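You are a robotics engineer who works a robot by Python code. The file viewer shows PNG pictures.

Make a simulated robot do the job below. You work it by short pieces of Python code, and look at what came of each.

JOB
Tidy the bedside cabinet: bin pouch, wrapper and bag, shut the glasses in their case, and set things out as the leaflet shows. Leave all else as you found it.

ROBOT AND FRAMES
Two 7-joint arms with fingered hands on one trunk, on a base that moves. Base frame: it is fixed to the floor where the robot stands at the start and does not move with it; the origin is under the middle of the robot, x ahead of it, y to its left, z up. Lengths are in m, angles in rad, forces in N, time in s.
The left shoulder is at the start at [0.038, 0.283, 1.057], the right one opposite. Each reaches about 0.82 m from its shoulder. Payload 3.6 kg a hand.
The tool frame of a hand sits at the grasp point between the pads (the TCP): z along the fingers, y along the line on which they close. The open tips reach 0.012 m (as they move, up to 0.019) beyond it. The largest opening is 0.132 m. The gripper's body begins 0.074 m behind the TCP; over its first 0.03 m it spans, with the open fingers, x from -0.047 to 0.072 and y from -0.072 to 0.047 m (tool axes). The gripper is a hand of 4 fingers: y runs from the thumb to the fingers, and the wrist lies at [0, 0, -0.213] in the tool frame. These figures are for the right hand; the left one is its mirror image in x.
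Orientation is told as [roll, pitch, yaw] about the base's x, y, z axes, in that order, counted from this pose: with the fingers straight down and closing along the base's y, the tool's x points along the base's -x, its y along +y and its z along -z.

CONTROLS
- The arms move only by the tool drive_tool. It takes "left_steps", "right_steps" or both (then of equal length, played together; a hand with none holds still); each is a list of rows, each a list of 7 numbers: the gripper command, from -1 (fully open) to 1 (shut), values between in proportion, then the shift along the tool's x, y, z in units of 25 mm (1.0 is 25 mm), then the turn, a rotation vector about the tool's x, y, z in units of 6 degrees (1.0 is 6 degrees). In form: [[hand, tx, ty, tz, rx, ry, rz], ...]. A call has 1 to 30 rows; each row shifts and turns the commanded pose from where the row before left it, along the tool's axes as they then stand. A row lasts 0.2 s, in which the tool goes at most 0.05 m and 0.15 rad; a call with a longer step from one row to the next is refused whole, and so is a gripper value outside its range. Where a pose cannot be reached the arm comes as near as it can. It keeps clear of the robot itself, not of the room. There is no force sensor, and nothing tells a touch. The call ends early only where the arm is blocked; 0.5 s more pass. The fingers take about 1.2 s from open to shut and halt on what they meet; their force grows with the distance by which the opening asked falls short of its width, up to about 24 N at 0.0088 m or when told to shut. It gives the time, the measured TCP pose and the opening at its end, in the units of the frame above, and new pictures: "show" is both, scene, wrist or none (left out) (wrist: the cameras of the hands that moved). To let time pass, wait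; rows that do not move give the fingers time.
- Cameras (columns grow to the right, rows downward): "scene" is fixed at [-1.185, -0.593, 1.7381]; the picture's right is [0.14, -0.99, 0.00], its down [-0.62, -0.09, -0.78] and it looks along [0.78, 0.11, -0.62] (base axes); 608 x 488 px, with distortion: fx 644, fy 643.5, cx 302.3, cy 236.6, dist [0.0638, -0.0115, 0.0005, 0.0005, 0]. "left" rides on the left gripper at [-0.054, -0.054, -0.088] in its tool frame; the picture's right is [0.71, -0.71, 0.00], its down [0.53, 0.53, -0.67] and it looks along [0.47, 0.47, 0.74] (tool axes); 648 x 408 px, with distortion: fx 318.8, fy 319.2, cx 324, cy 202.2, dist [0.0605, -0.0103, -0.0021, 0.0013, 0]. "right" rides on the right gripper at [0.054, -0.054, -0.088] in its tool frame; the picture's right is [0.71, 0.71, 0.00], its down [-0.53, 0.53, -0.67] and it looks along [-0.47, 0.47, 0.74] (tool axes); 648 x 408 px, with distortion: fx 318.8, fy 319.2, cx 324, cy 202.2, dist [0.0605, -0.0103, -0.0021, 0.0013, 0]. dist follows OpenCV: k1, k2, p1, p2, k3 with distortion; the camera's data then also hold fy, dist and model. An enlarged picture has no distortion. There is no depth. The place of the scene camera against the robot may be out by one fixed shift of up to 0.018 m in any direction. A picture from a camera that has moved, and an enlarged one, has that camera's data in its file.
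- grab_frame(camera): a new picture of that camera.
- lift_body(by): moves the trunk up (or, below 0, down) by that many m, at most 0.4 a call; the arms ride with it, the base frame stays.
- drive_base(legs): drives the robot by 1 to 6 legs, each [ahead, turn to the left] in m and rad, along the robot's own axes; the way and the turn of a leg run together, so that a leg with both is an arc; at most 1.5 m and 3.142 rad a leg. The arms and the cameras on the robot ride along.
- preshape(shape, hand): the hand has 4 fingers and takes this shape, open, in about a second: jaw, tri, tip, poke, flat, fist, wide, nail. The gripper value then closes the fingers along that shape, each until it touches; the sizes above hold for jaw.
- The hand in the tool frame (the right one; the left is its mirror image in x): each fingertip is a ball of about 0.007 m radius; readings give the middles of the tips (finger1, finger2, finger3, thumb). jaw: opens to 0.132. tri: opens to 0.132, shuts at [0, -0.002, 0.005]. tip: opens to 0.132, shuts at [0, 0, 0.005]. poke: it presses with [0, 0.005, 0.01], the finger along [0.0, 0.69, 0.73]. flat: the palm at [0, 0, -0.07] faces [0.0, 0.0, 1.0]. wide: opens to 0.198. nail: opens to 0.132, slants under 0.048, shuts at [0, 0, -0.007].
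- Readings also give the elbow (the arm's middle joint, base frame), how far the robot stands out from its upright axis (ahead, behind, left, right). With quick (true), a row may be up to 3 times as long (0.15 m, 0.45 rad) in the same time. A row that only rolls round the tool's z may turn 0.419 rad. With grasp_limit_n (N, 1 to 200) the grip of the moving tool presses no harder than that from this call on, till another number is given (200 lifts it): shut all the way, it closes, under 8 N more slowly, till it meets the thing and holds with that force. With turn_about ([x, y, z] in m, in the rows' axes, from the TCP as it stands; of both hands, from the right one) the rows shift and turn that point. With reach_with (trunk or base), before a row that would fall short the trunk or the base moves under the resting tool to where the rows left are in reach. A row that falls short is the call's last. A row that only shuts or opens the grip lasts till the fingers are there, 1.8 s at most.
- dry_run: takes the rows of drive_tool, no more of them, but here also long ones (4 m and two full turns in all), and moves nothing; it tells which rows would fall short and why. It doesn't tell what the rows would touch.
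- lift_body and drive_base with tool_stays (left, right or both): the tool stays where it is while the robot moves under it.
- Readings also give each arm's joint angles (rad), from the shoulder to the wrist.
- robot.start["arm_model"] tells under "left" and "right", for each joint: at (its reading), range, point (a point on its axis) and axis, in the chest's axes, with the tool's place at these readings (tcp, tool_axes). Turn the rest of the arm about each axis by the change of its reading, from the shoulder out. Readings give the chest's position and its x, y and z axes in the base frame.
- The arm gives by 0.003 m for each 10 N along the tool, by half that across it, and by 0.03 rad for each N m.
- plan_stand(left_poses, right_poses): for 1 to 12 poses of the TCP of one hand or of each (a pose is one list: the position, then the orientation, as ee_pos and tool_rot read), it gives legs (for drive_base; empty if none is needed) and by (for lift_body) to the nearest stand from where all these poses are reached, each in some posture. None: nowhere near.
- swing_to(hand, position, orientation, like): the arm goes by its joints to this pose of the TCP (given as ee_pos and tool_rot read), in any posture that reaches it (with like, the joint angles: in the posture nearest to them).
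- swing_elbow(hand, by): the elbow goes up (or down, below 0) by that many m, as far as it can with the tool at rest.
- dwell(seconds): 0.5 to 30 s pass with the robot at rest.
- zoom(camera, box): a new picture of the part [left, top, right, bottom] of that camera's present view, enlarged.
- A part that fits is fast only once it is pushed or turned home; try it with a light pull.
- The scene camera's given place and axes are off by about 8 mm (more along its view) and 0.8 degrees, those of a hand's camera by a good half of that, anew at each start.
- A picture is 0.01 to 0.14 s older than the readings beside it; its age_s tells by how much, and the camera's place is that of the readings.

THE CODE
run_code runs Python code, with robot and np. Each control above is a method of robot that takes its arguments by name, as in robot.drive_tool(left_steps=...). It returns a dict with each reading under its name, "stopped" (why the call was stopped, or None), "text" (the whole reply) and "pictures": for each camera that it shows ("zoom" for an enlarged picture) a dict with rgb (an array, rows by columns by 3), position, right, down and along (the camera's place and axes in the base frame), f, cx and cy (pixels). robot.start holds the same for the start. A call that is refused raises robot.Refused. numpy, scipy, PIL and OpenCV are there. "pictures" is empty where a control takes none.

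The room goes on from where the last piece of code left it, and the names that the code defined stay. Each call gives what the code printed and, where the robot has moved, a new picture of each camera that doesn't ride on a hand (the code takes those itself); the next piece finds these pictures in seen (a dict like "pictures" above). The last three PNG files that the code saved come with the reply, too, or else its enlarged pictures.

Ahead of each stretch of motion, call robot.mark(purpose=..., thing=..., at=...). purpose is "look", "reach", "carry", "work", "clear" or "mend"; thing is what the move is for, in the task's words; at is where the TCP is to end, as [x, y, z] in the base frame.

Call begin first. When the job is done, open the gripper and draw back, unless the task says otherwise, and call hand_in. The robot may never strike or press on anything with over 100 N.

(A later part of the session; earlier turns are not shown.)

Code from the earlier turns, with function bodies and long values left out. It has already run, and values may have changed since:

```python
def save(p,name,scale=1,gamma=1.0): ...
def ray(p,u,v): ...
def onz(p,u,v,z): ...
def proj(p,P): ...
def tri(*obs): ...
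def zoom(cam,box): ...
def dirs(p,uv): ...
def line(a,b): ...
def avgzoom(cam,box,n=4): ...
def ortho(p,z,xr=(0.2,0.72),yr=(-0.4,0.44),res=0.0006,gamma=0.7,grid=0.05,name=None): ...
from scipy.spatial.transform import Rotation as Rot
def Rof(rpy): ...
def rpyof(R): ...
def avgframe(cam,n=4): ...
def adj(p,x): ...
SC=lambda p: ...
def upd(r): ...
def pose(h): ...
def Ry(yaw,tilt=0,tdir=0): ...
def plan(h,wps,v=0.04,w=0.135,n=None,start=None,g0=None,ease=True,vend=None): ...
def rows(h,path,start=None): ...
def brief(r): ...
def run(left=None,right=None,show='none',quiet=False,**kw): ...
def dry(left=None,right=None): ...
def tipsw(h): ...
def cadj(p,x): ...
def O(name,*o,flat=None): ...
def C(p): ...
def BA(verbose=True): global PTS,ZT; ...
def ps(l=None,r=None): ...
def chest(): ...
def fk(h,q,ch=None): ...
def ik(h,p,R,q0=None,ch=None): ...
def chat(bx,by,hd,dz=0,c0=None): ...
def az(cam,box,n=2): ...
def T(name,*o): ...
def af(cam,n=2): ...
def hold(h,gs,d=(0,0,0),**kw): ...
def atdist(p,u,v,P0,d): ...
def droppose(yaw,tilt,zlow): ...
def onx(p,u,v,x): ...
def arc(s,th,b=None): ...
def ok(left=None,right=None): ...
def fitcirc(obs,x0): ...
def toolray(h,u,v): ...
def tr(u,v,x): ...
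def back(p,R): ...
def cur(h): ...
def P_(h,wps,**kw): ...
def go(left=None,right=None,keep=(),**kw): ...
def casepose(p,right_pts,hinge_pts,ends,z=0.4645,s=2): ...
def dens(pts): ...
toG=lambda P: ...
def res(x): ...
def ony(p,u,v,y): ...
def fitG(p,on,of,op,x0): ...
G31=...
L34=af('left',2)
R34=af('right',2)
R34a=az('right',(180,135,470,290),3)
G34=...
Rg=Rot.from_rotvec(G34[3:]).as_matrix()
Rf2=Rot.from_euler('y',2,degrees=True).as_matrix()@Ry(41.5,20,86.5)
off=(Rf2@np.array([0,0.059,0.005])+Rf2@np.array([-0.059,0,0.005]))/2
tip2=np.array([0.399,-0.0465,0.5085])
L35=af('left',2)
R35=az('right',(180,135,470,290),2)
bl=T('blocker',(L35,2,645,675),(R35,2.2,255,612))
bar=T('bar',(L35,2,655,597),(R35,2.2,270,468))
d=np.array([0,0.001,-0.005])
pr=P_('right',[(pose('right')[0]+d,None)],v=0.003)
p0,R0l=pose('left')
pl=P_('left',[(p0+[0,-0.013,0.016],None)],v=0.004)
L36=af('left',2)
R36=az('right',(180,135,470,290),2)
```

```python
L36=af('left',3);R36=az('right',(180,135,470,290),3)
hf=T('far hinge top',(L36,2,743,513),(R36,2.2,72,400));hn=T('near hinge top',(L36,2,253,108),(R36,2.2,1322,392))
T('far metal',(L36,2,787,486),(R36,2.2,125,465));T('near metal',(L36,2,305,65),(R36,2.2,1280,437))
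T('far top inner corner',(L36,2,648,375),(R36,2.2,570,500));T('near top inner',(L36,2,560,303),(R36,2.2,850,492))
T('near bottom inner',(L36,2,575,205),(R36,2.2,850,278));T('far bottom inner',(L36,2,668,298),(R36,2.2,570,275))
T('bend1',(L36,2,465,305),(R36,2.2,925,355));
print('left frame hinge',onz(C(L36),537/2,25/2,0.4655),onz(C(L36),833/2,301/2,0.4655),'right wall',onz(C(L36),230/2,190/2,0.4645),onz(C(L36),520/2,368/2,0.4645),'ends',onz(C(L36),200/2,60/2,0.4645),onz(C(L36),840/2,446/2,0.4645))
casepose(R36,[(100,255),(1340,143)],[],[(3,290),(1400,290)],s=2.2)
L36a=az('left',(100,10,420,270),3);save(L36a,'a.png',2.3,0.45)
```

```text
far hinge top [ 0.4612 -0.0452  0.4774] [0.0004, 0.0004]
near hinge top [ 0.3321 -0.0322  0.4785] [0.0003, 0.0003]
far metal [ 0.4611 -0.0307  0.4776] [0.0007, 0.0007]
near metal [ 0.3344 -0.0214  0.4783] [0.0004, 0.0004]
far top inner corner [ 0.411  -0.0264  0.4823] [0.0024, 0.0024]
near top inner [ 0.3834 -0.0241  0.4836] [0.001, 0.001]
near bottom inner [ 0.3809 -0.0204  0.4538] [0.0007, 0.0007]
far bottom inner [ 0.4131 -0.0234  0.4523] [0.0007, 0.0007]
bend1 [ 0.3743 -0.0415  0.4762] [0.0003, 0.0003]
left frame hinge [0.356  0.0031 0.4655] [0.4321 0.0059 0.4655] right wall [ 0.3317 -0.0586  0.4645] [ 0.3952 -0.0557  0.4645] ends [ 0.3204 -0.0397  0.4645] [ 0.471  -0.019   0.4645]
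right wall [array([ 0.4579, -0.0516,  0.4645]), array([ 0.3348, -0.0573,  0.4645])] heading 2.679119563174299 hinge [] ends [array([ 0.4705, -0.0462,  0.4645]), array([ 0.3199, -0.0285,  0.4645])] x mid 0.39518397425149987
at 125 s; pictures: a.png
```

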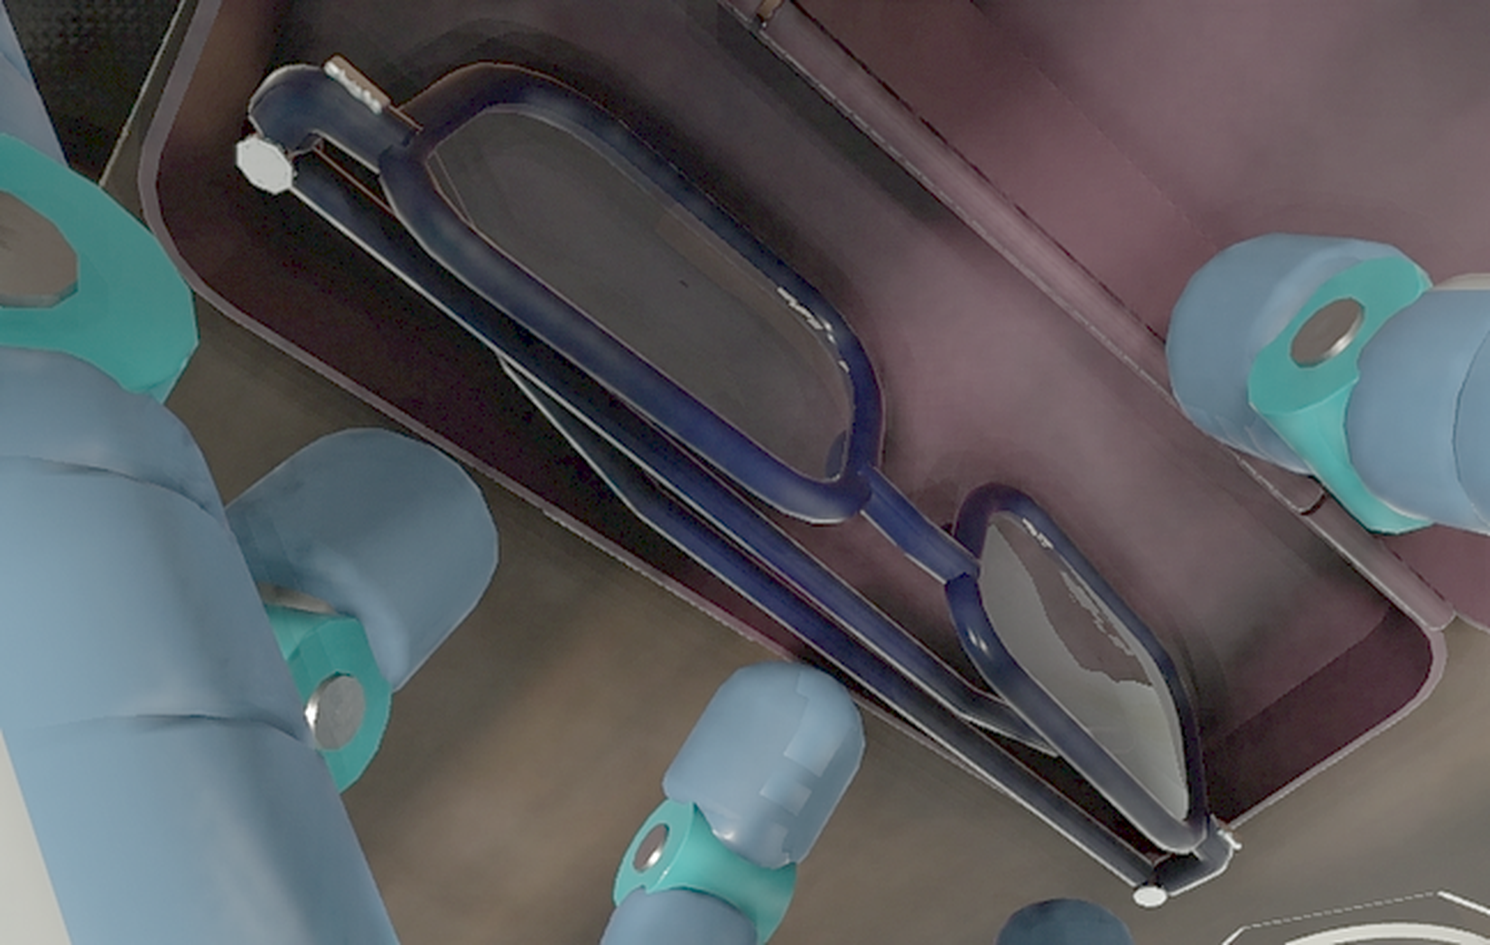

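```python
robot.mark(purpose='mend',thing='glasses',at=[0.383,-0.032,0.484])
pr=P_('right',[((0.398,-0.13,0.515),Ry(45,20,90)),((0.40,-0.235,0.525),Ry(45,20,90))],v=0.03)
Rg0=Ry(-184.5,5,-94.5)
pl=[(cur('left')[0],cur('left')[1],0.3)]*3+P_('left',[((0.385,-0.030,0.501),Rg0,0.3),((0.383,-0.0325,0.4845),Rg0,0.3)],v=0.008)
r=go(left=pl,right=pr)
L37=af('left',2);save(L37,'a.png',2,0.5);R37=az('right',(200,120,450,290),2);save(R37,'b.png',2,0.5);print(tipsw('left'))
```

```text
left [0.3845, -0.0313, 0.4845] [0.084, 0.003, 3.065] w 0.0472 q [1.529, 0.391, -1.333, 1.864, 1.192, -1.497, 0.131] el [0.4191, 0.2754, 0.7068]
right [0.4003, -0.2346, 0.5239] [0.248, -0.239, 0.751] w 0.105 q [0.99, 1.361, -0.857, 2.307, 1.45, -1.169, -1.225] el [0.26, -0.5565, 0.7597]
t 127.5 chest [0.0798, -0.004, 0.8092] base [0.0092, -0.0015, -0.005] stopped None
left err mm [1.5 1.2 0. ] deg [ 0.2 -0.2  0.1] [[-0.0957, -0.0005, -0.0098], [0.0002, 0.03, 0.0052], [0.0955, -0.0005, -0.01], [0.0009, -0.0296, 0.0052]]
right err mm [ 0.3  0.4 -1.1] deg [-0.4  0.1 -0.2] [[0.0592, 0.0013, 0.0056], [0.0003, 0.0592, 0.0048], [-0.0592, 0.0002, 0.0045], [0.0002, -0.0595, 0.0056]]
[[ 0.2892 -0.0227  0.4939]
 [ 0.3824 -0.0616  0.4818]
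 [ 0.4798 -0.0373  0.4947]
 [ 0.3876 -0.0024  0.4768]]
at 128 s; pictures: scene, a.png, b.png
```

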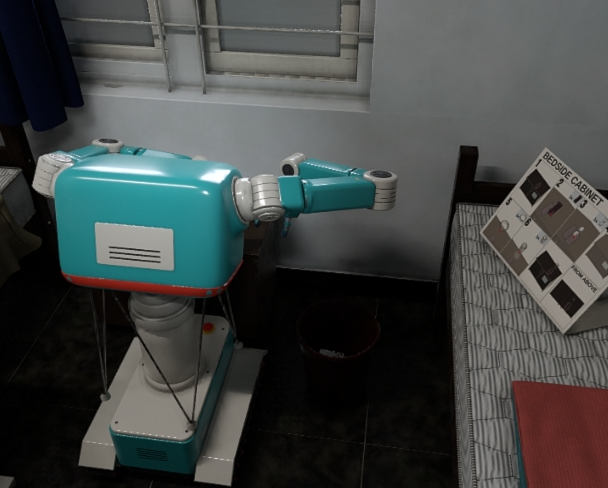

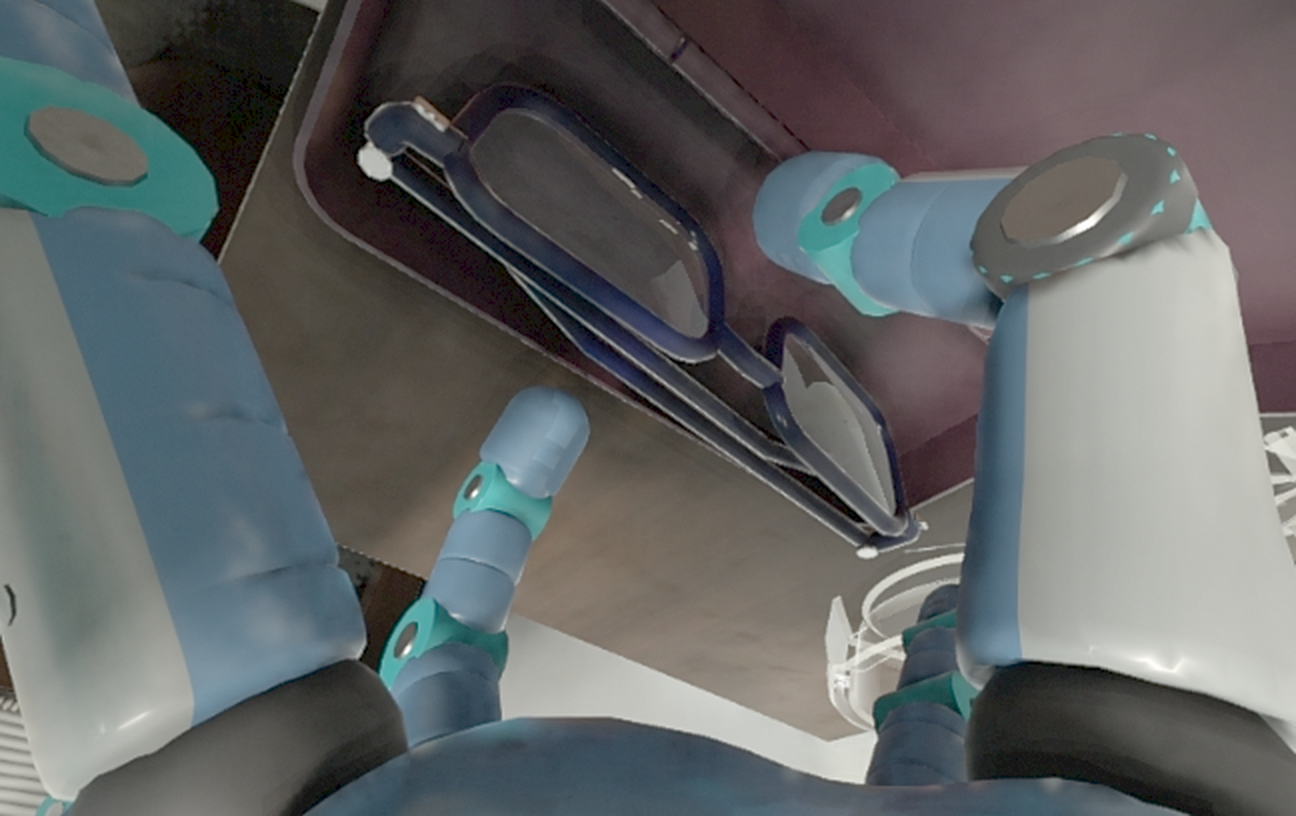

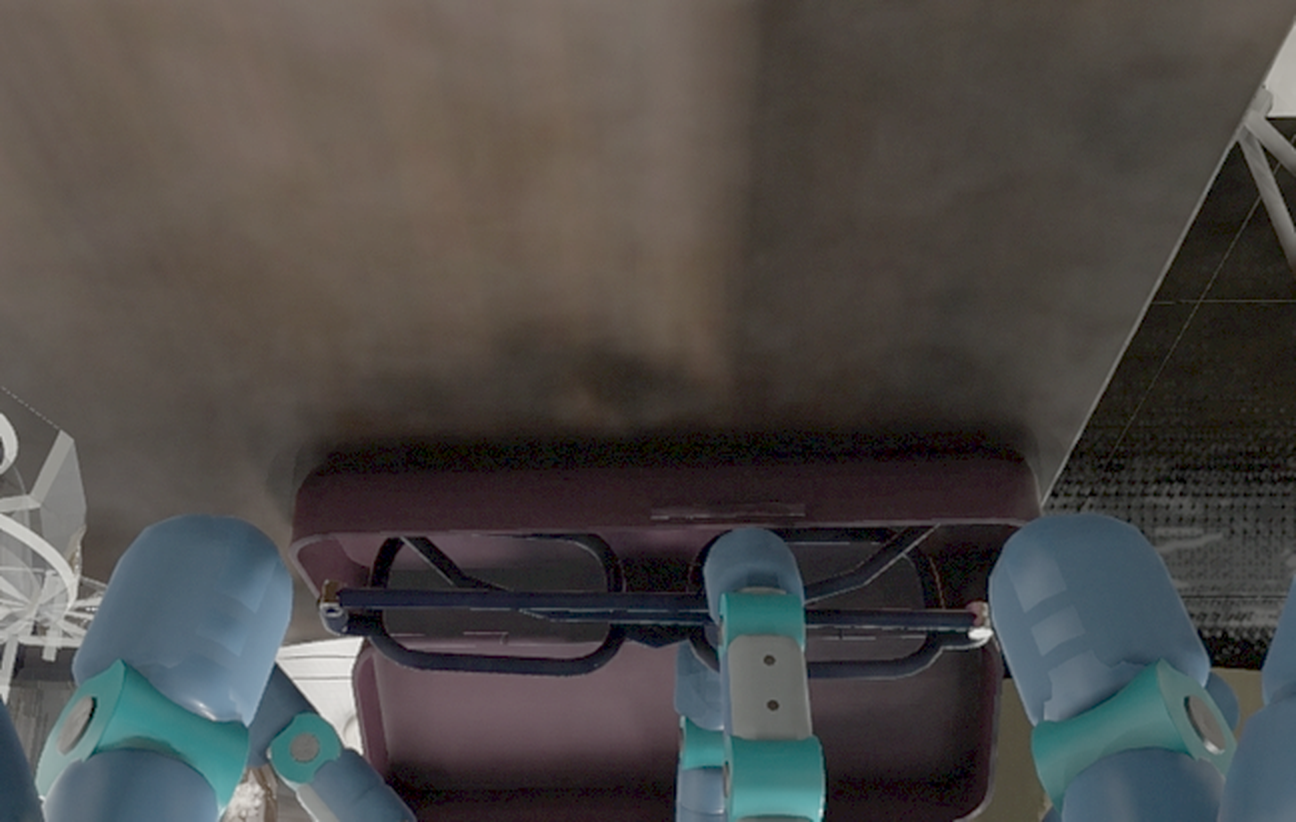

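```python
r=hold('left',[0.45,0.58,0.68,0.75,0.75],d=(0,-0.0005,-0.002),grasp_limit_n=4)
L38=af('left',2);save(L38,'a.png',2,0.5);R38=az('right',(240,170,410,290),2);save(R38,'b.png',2,0.5);print(tipsw('left'))
```

```text
left [0.3823, -0.0318, 0.4833] [0.084, 0.003, 3.063] w 0.0205 q [1.525, 0.389, -1.335, 1.862, 1.189, -1.494, 0.129] el [0.4161, 0.2744, 0.7064]
right [0.3999, -0.2347, 0.5244] [0.248, -0.239, 0.751] w 0.105 q [0.99, 1.363, -0.857, 2.311, 1.452, -1.169, -1.223] el [0.26, -0.5565, 0.7597]
t 130.3 chest [0.0798, -0.004, 0.8092] base [0.0092, -0.0015, -0.005] stopped None
[[-0.086, -0.0001, -0.0018], [0.0, 0.0141, 0.0039], [0.0883, -0.0003, -0.0035], [-0.0004, -0.0172, 0.0048]]
[[ 0.2966 -0.0248  0.4848]
 [ 0.3812 -0.0461  0.4806]
 [ 0.4704 -0.0381  0.487 ]
 [ 0.3832 -0.0151  0.4771]]
at 130 s; pictures: scene, a.png, b.png
```

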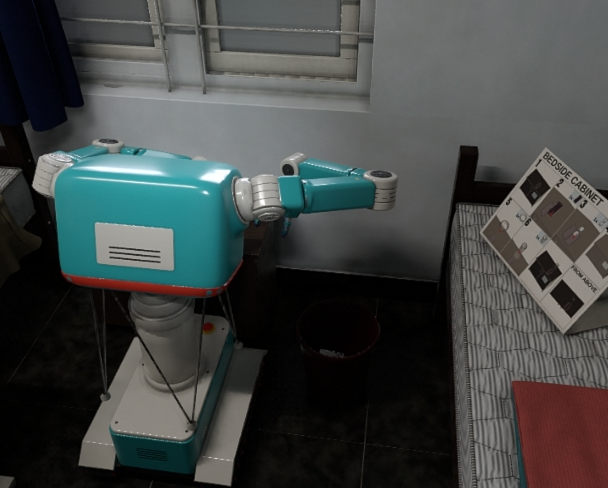

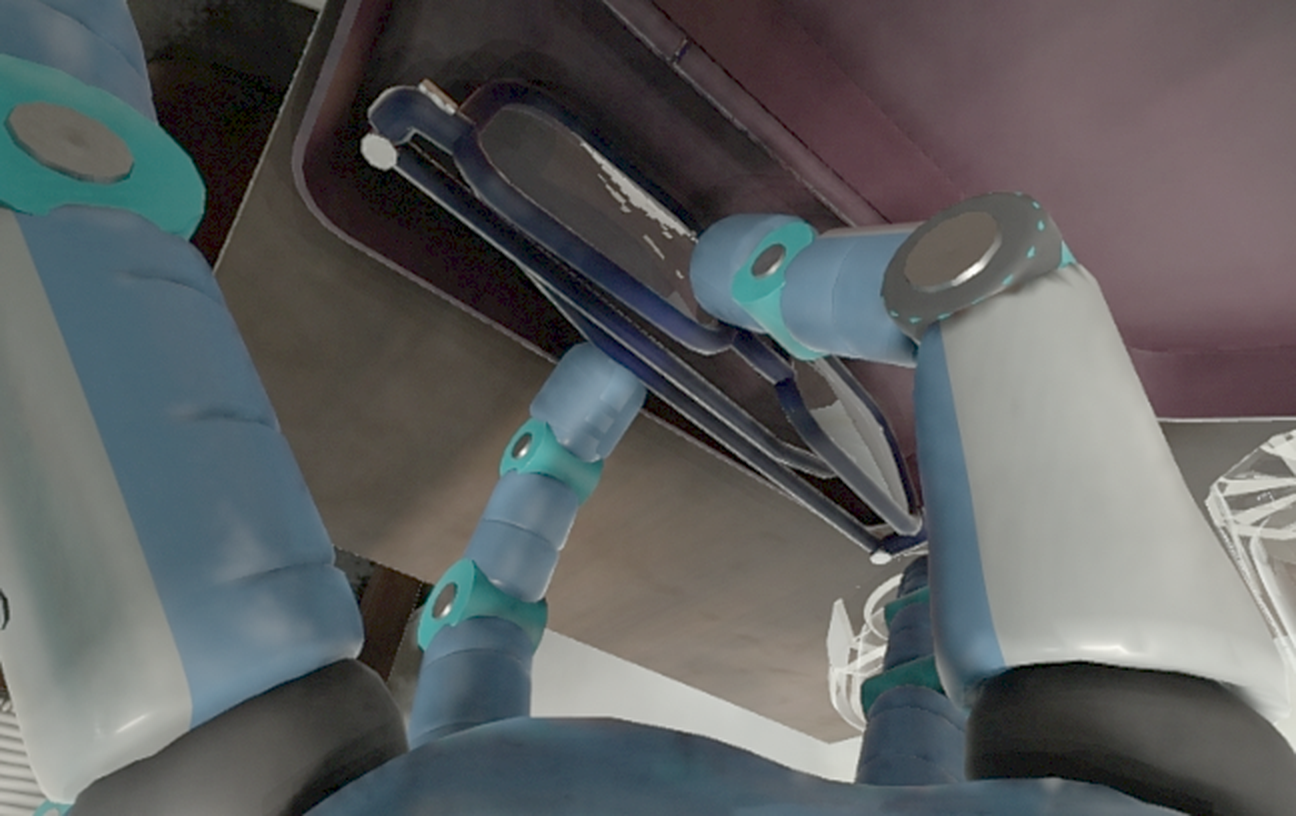

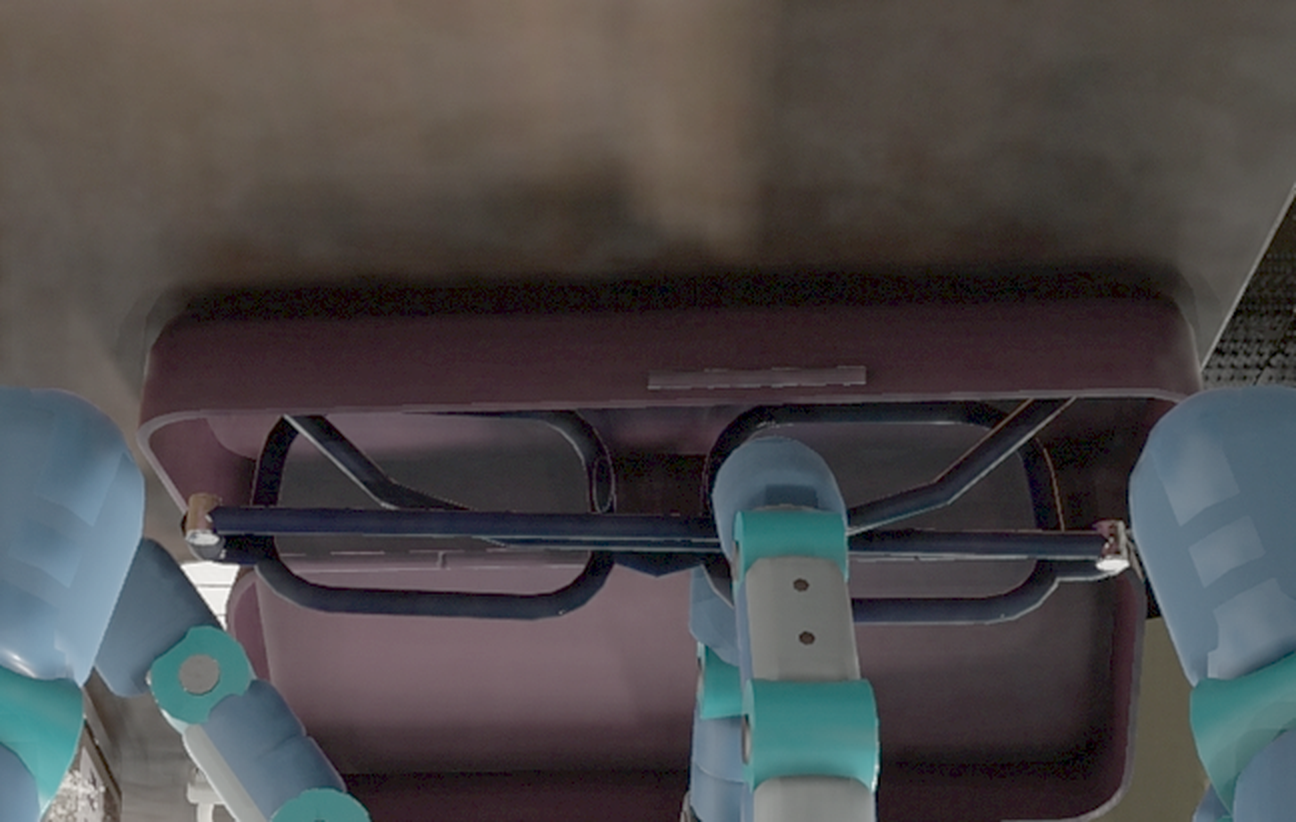

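```python
robot.mark(purpose='mend',thing='glasses',at=[0.3825,-0.028,0.484])
R1=Ry(-178,30,92)
pl=P_('left',[((0.3825,-0.030,0.4875),Ry(-181,12,90)),((0.3825,-0.028,0.4845),R1)],w=0.09)
r=go(left=pl)
L39=af('left',2);save(L39,'a.png',2,0.5);R39=az('right',(240,170,410,290),2);save(R39,'b.png',2,0.5);print(tipsw('left'))
```

```text
left [0.3842, -0.0284, 0.485] [-0.524, -0.005, -3.107] w 0.0201 q [1.801, 0.019, -1.581, 1.337, 1.538, -1.798, 0.187] el [0.4038, 0.1391, 0.758]
right [0.3999, -0.2348, 0.5244] [0.248, -0.239, 0.751] w 0.105 q [0.99, 1.363, -0.857, 2.309, 1.45, -1.169, -1.225] el [0.26, -0.5565, 0.7597]
t 132.4 chest [0.0796, -0.004, 0.8096] base [0.0092, -0.0015, -0.005] stopped None
left err mm [ 1.7 -0.4  0.5] deg [ 0.   0.3 -0. ] [[-0.0842, -0.0005, -0.0007], [0.0, 0.0141, 0.0039], [0.0888, 0.0008, -0.003], [-0.0004, -0.0172, 0.0048]]
[[ 0.3001 -0.0312  0.4863]
 [ 0.3845 -0.0387  0.4746]
 [ 0.473  -0.0275  0.4868]
 [ 0.3832 -0.0111  0.4895]]
at 132 s; pictures: scene, a.png, b.png
```

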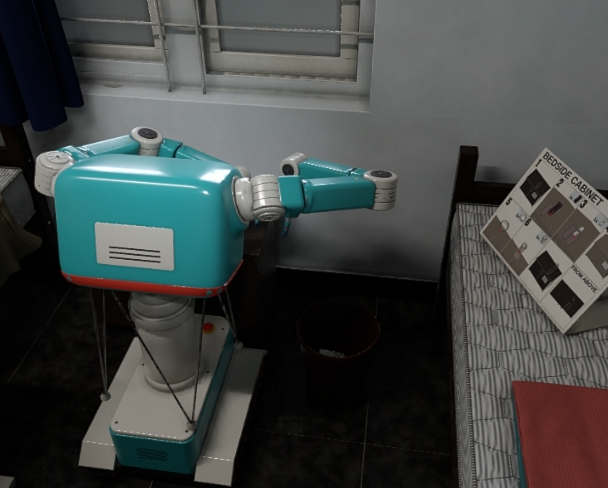

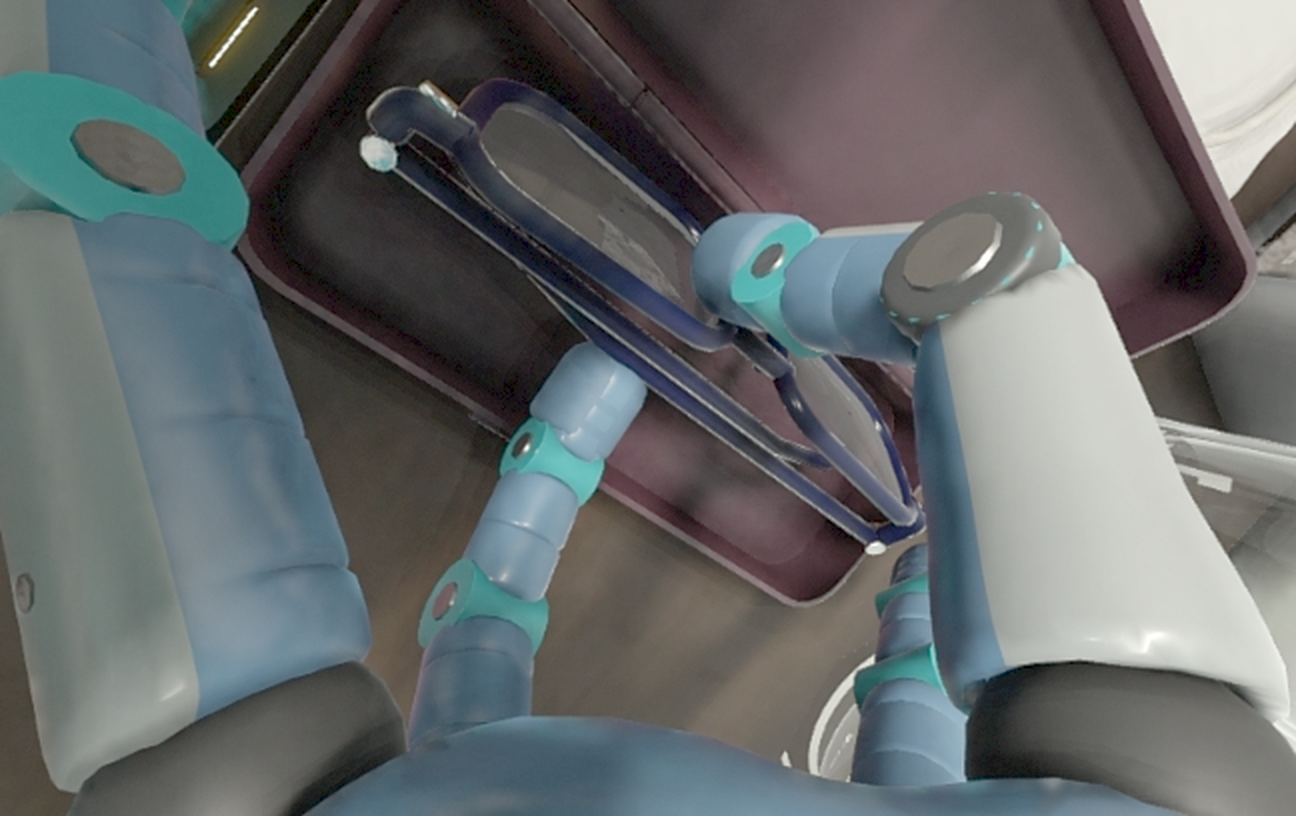

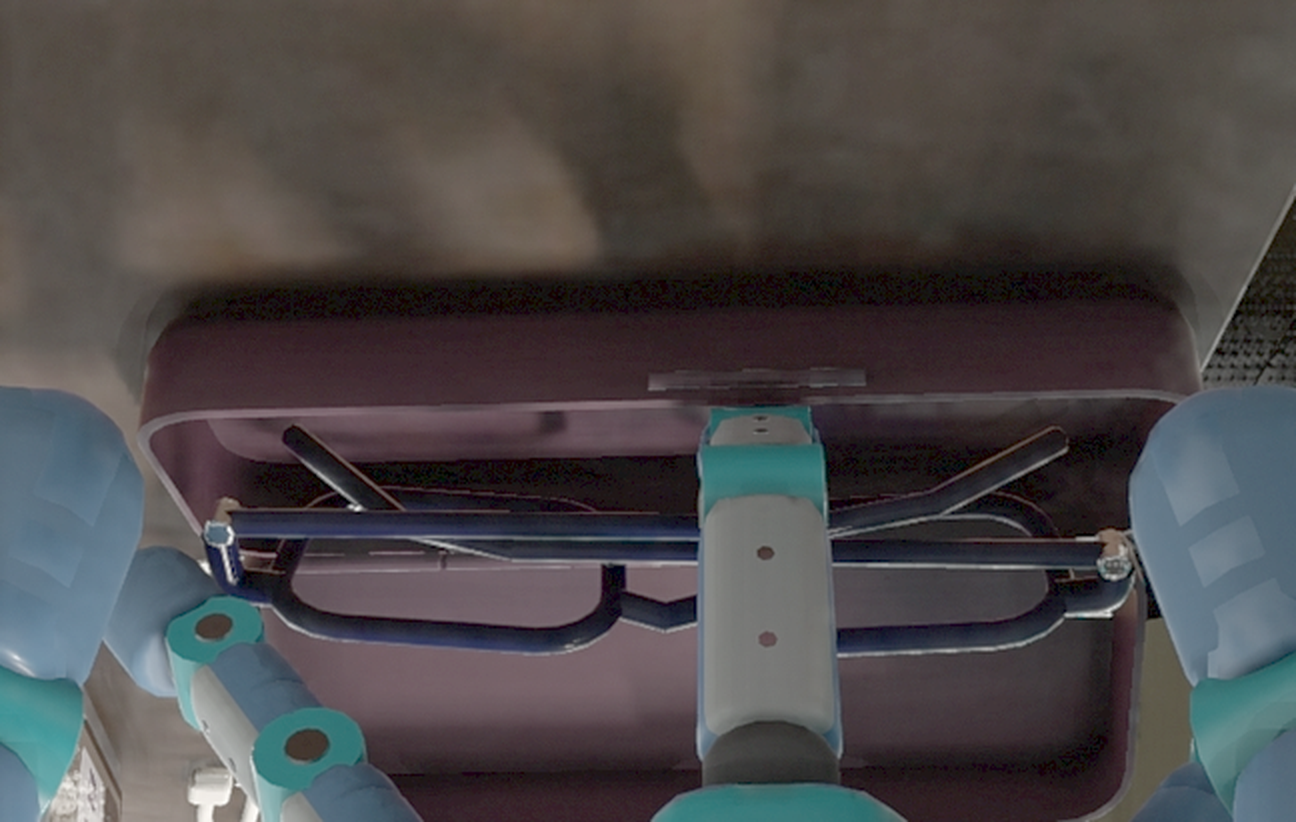

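```python
T('far hinge top',(L39,2,876,548),(R39,2,218,537));T('near hinge top',(L39,2,378,153),(R39,2,1113,565))
T('near metal',(L39,2,436,100),(R39,2,1085,613))
T('near bottom rim outer',(L39,2,520,90),(R39,2,985,505));T('near top outer',(L39,2,490,200),(R39,2,1010,632));T('far top inner',(L39,2,790,410),(R39,2,565,640))
print('hinge',onz(C(L39),642/2,97/2,0.4655),'right wall',onz(C(L39),300/2,297/2,0.4645),onz(C(L39),740/2,572/2,0.4645),'ends',onz(C(L39),330/2,75/2,0.4645),onz(C(L39),850/2,570/2,0.4645))
print('tips',[onz(C(R39),u/2,v/2,z) for u,v in((292,433),(1060,438)) for z in (0.45,0.454)])
```

```text
far hinge top [ 0.4635 -0.0256  0.4737] [0.0002, 0.0002]
near hinge top [ 0.3325 -0.0296  0.4798] [0.0001, 0.0001]
near metal [ 0.3345 -0.0195  0.4837] [0.0007, 0.0007]
near bottom rim outer [ 0.3443 -0.006   0.4613] [0.0023, 0.0023]
near top outer [ 0.3466 -0.0248  0.488 ] [0.0009, 0.0009]
far top inner [ 0.4108 -0.0168  0.4855] [0.0018, 0.0018]
hinge [0.357  0.0066 0.4655] right wall [ 0.336  -0.0549  0.4645] [ 0.4446 -0.0508  0.4645] ends [ 0.3215 -0.0254  0.4645] [ 0.4729 -0.0339  0.4645]
tips [array([ 0.4567, -0.0087,  0.45  ]), array([ 0.455 , -0.0184,  0.454 ]), array([ 0.3336, -0.0051,  0.45  ]), array([ 0.3355, -0.0148,  0.454 ])]
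at 132 s; pictures: none, as the robot has not moved
```

```python
sched=[(25,0.0175,-0.009,0.4865),(18,0.0205,-0.011,0.487),(11,0.025,-0.014,0.4875),(4,0.030,-0.018,0.4875),(0,0.031,-0.022,0.4875)]
pl=[]
for t,rr,ty,tz in sched:
    R=Ry(-178,t,92);pl.append((np.array([0.383,ty,tz])-R@np.array([0,-rr,0.008]),R,1-(rr-0.007)/0.033))
print([ (p+R@np.array([0,rr,0.008])).round(4) for (p,R,g),(t,rr,_,_) in zip(pl,sched)])
robot.mark(purpose='clear',thing='glasses',at=pl[-1][0].tolist())
r=go(left=pl)
L40=af('left',2);save(L40,'a.png',2,0.5);R40=az('right',(240,170,410,290),2);save(R40,'b.png',2,0.5);print(tipsw('left'))
```

```text
[array([ 0.3841, -0.0407,  0.4717]), array([ 0.3844, -0.05  ,  0.4743]), array([ 0.3847, -0.0631,  0.478 ]), array([ 0.3851, -0.0778,  0.4833]), array([ 0.3852, -0.084 ,  0.4875])]
left [0.3835, -0.0535, 0.4937] [-0.001, -0.001, -3.104] w 0.0473 q [1.754, 0.307, -1.494, 1.749, 1.37, -1.395, 0.302] el [0.43, 0.2249, 0.7633]
right [0.3998, -0.2347, 0.5244] [0.248, -0.239, 0.751] w 0.105 q [0.988, 1.361, -0.859, 2.309, 1.45, -1.169, -1.225] el [0.2622, -0.558, 0.7625]
t 133.8 chest [0.0796, -0.0041, 0.8098] base [0.0092, -0.0015, -0.005] stopped None
left err mm [-0.6 -0.5 -1.8] deg [0.1 0.1 0.2] [[-0.0949, -0.0008, -0.0089], [-0.0002, 0.0304, 0.0045], [0.0932, 0.0002, -0.0057], [-0.0003, -0.0298, 0.0053]]
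[[ 0.2886 -0.0563  0.5027]
 [ 0.3844 -0.0839  0.4892]
 [ 0.4766 -0.0502  0.4993]
 [ 0.3821 -0.0237  0.4884]]
at 134 s; pictures: scene, a.png, b.png
```

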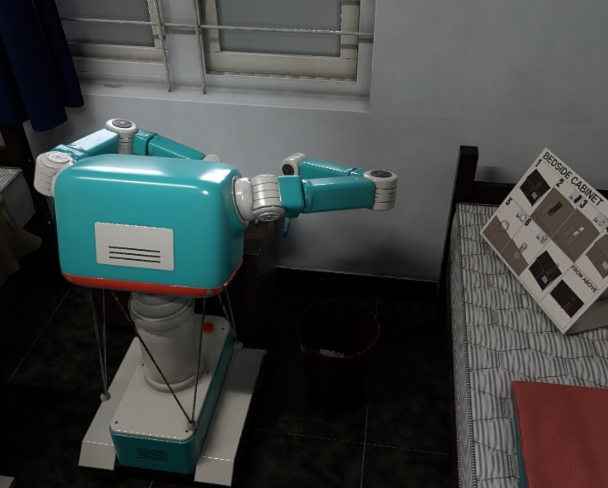

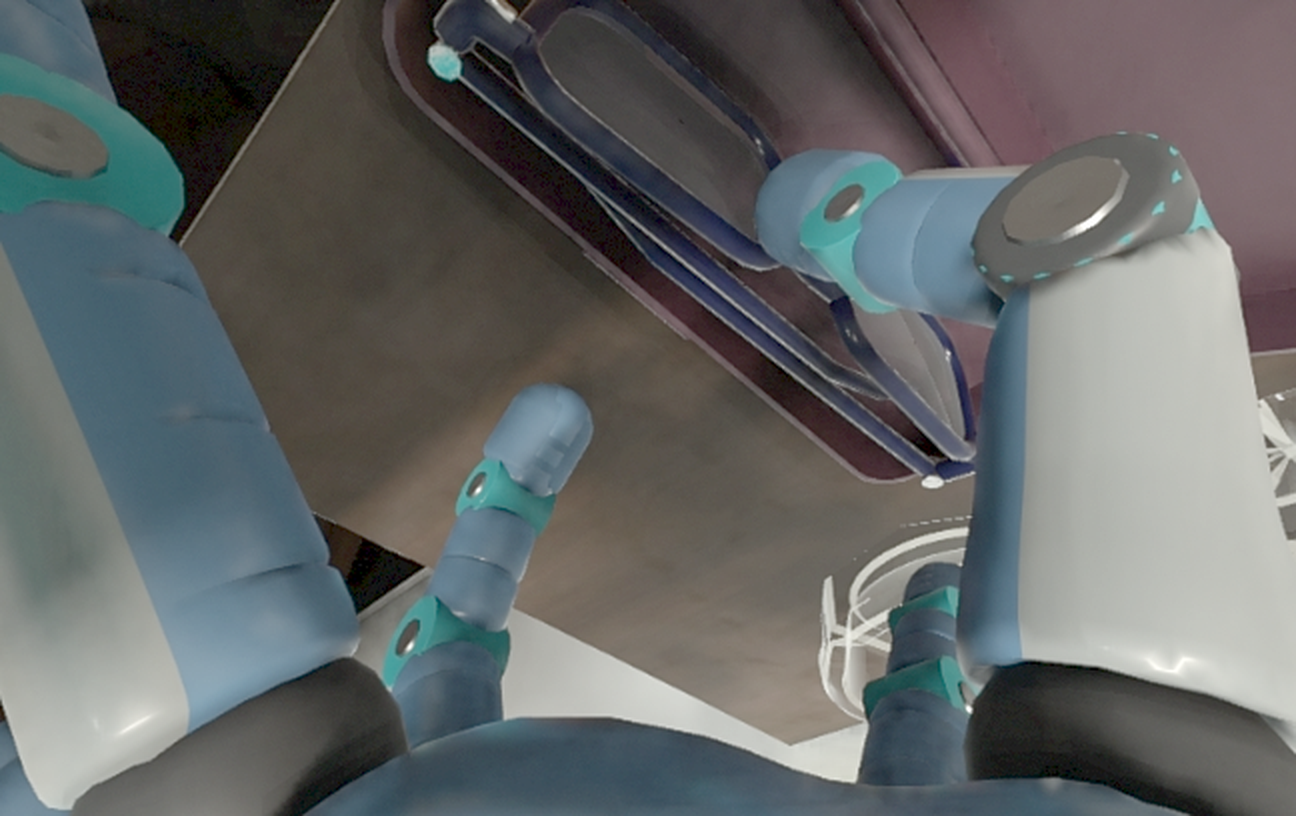

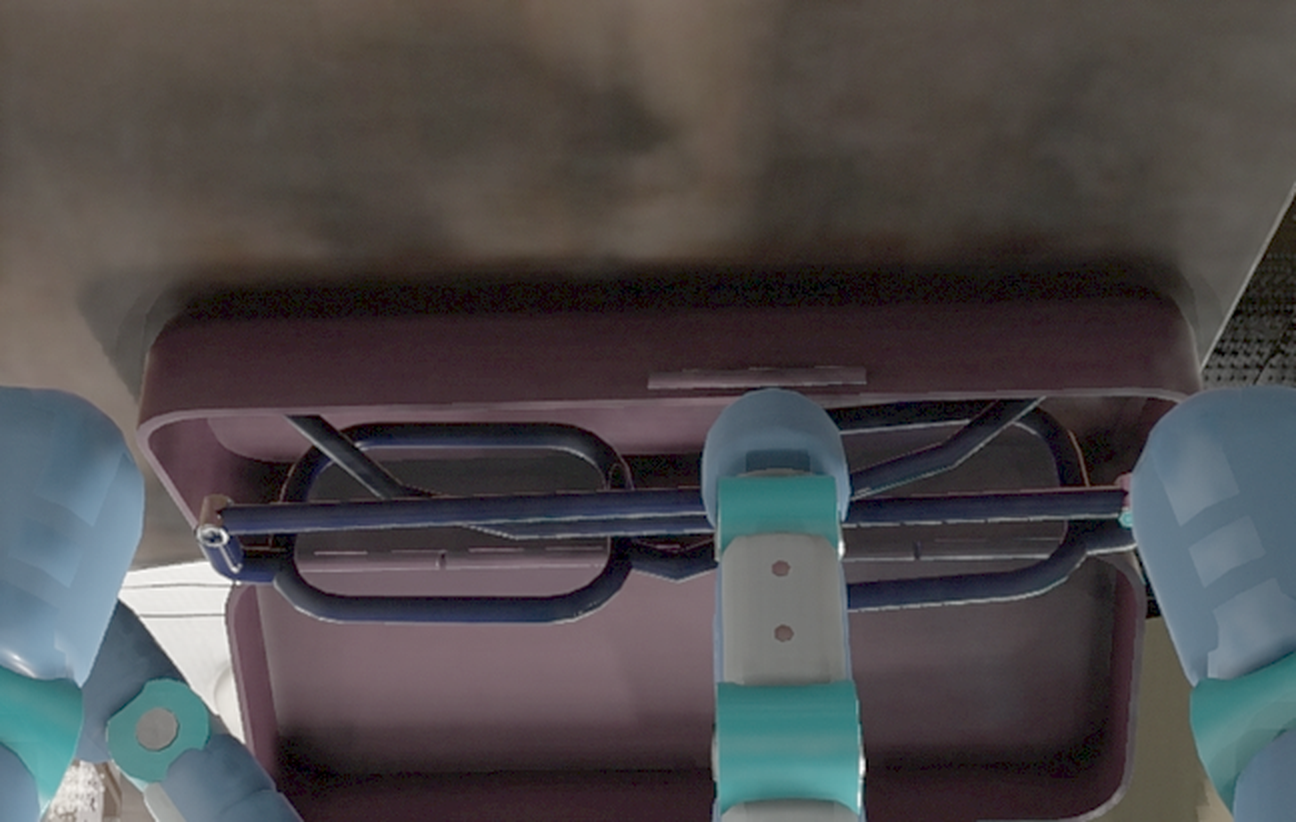

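```python
L40=af('left',3);R40=az('right',(240,170,410,290),3)
T('far hinge top',(L40,2,932,481),(R40,2,213,537));T('near hinge top',(L40,2,444,62),(R40,2,1131,517))
T('near top outer',(L40,2,545,95),(R40,2,1040,585));T('far top inner',(L40,2,850,345),(R40,2,575,610));T('far top outer',(L40,2,945,442),(R40,2,330,610))
T('near bottom outer',(L40,2,615,15),(R40,2,1000,408));T('far bottom outer',(L40,2,958,375),(R40,2,360,436));T('bend',(L40,2,652,255),(R40,2,850,492))
print('right wall',onz(C(L40),430/2,115/2,0.4645),onz(C(L40),830/2,455/2,0.4645),'hinge',onz(C(L40),900/2,80/2,0.4655))
L40a=az('left',(190,0,500,260),3);save(L40a,'a.png',2.3,0.45);print(tipsw('left'))
```

```text
far hinge top [ 0.4612 -0.0366  0.477 ] [0.0007, 0.0007]
near hinge top [ 0.3315 -0.0452  0.4784] [0.0011, 0.0011]
near top outer [ 0.3431 -0.0361  0.485 ] [0.0013, 0.0013]
far top inner [ 0.4087 -0.0279  0.4846] [0.0019, 0.0019]
far top outer [ 0.4445 -0.0271  0.4839] [0.0019, 0.0019]
near bottom outer [ 0.3459 -0.028   0.4546] [0.0006, 0.0006]
far bottom outer [ 0.4467 -0.0204  0.4587] [0.0041, 0.0041]
bend [ 0.3721 -0.0454  0.4749] [0.0008, 0.0008]
right wall [ 0.3334 -0.0591  0.4645] [ 0.4497 -0.0542  0.4645] hinge [0.3812 0.0005 0.4655]
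[[ 0.2886 -0.0563  0.5027]
 [ 0.3844 -0.0839  0.4892]
 [ 0.4766 -0.0502  0.4993]
 [ 0.3821 -0.0237  0.4884]]
at 134 s; pictures: a.png
```

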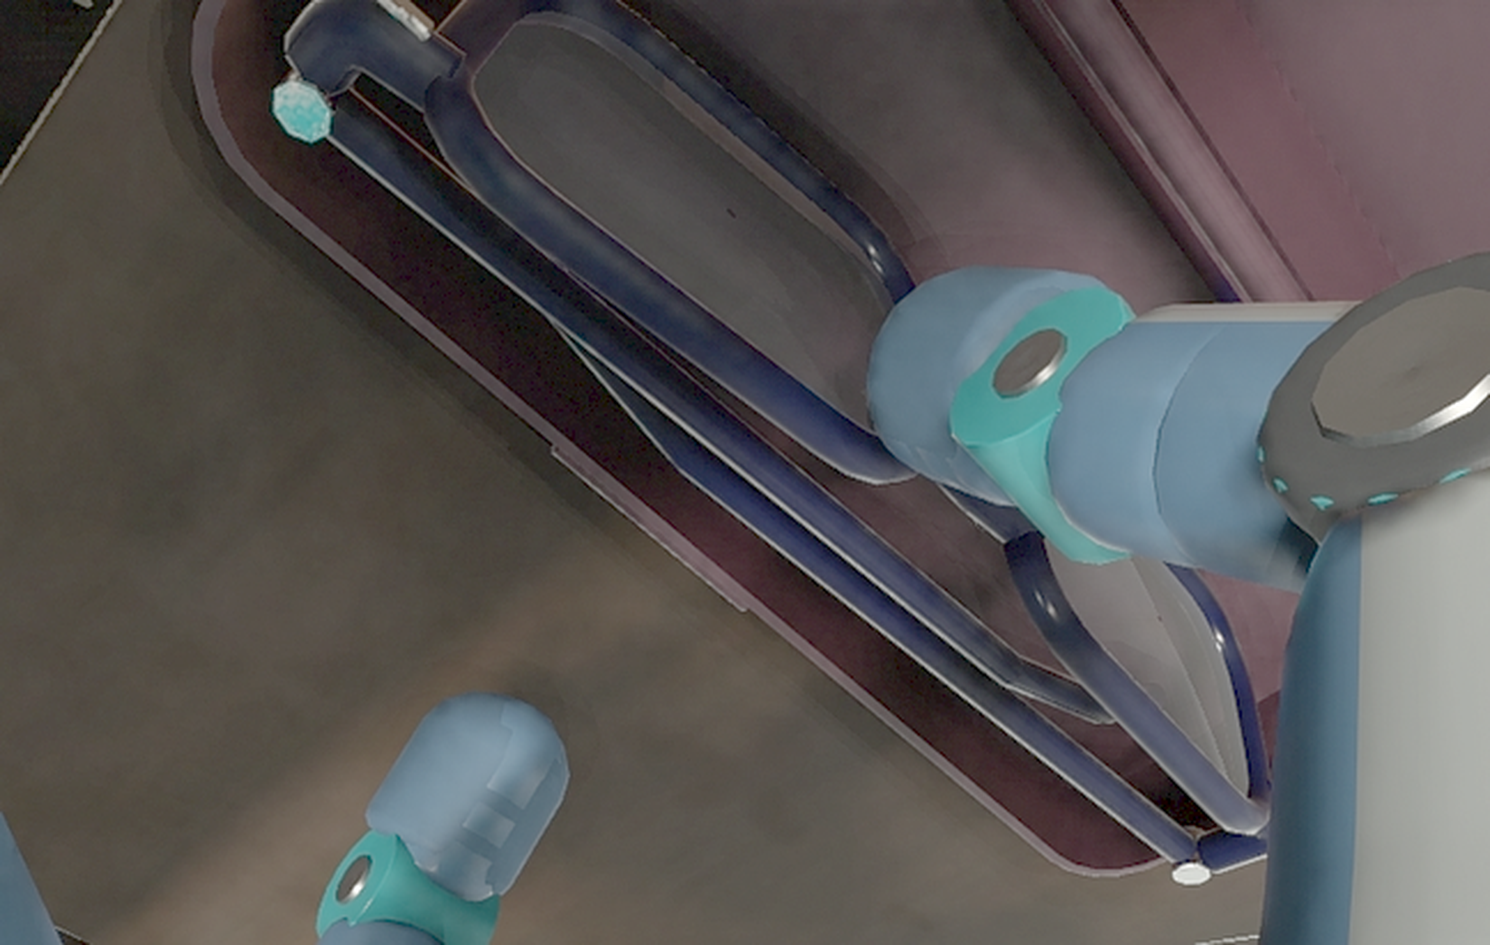

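```python
robot.mark(purpose='mend',thing='glasses',at=[0.383,-0.038,0.4825])
Rg0=Ry(-177,5,-87)
pl=P_('left',[((0.383,-0.042,0.4905),Ry(-177,2,-87),0.3),((0.383,-0.038,0.4825),Rg0,0.3)],v=0.006)
r=go(left=pl)
r=hold('left',[0.45,0.58,0.68,0.75,0.75],grasp_limit_n=4)
L41=af('left',2);save(L41,'a.png',2,0.5);R41=az('right',(240,170,410,290),2);save(R41,'b.png',2,0.5);print(tipsw('left'))
```

```text
left [0.3837, -0.0371, 0.4833] [0.09, 0.006, -3.089] w 0.0458 q [1.695, 0.4, -1.503, 1.857, 1.281, -1.316, 0.335] el [0.4307, 0.2622, 0.7528]
right [0.3993, -0.235, 0.5251] [0.248, -0.239, 0.751] w 0.105 q [0.988, 1.361, -0.859, 2.309, 1.45, -1.169, -1.225] el [0.2622, -0.558, 0.7625]
t 135.2 chest [0.0796, -0.0039, 0.8098] base [0.0092, -0.0015, -0.005] stopped None
left err mm [0.7 0.9 0.8] deg [-0.1 -0.4  0. ] [[-0.0965, 0.0, -0.0102], [-0.0005, 0.0281, 0.0048], [0.0912, 0.0002, -0.0051], [-0.0003, -0.0298, 0.0053]]
left [0.3834, -0.0378, 0.4841] [0.09, 0.006, -3.089] w 0.0223 q [1.695, 0.4, -1.503, 1.855, 1.279, -1.316, 0.333] el [0.4307, 0.2622, 0.7528]
right [0.3993, -0.235, 0.525] [0.248, -0.239, 0.751] w 0.105 q [0.988, 1.361, -0.859, 2.309, 1.45, -1.169, -1.225] el [0.2622, -0.558, 0.7625]
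t 138.3 chest [0.0796, -0.004, 0.8098] base [0.0092, -0.0015, -0.005] stopped None
[[-0.0839, 0.0004, -0.0008], [0.0, 0.0153, 0.0041], [0.0864, -0.0003, -0.0012], [0.0006, -0.0155, 0.0033]]
[[ 0.2996 -0.0425  0.4844]
 [ 0.3842 -0.0534  0.4814]
 [ 0.4697 -0.0329  0.4858]
 [ 0.3832 -0.0226  0.4794]]
at 138 s; pictures: scene, a.png, b.png
```

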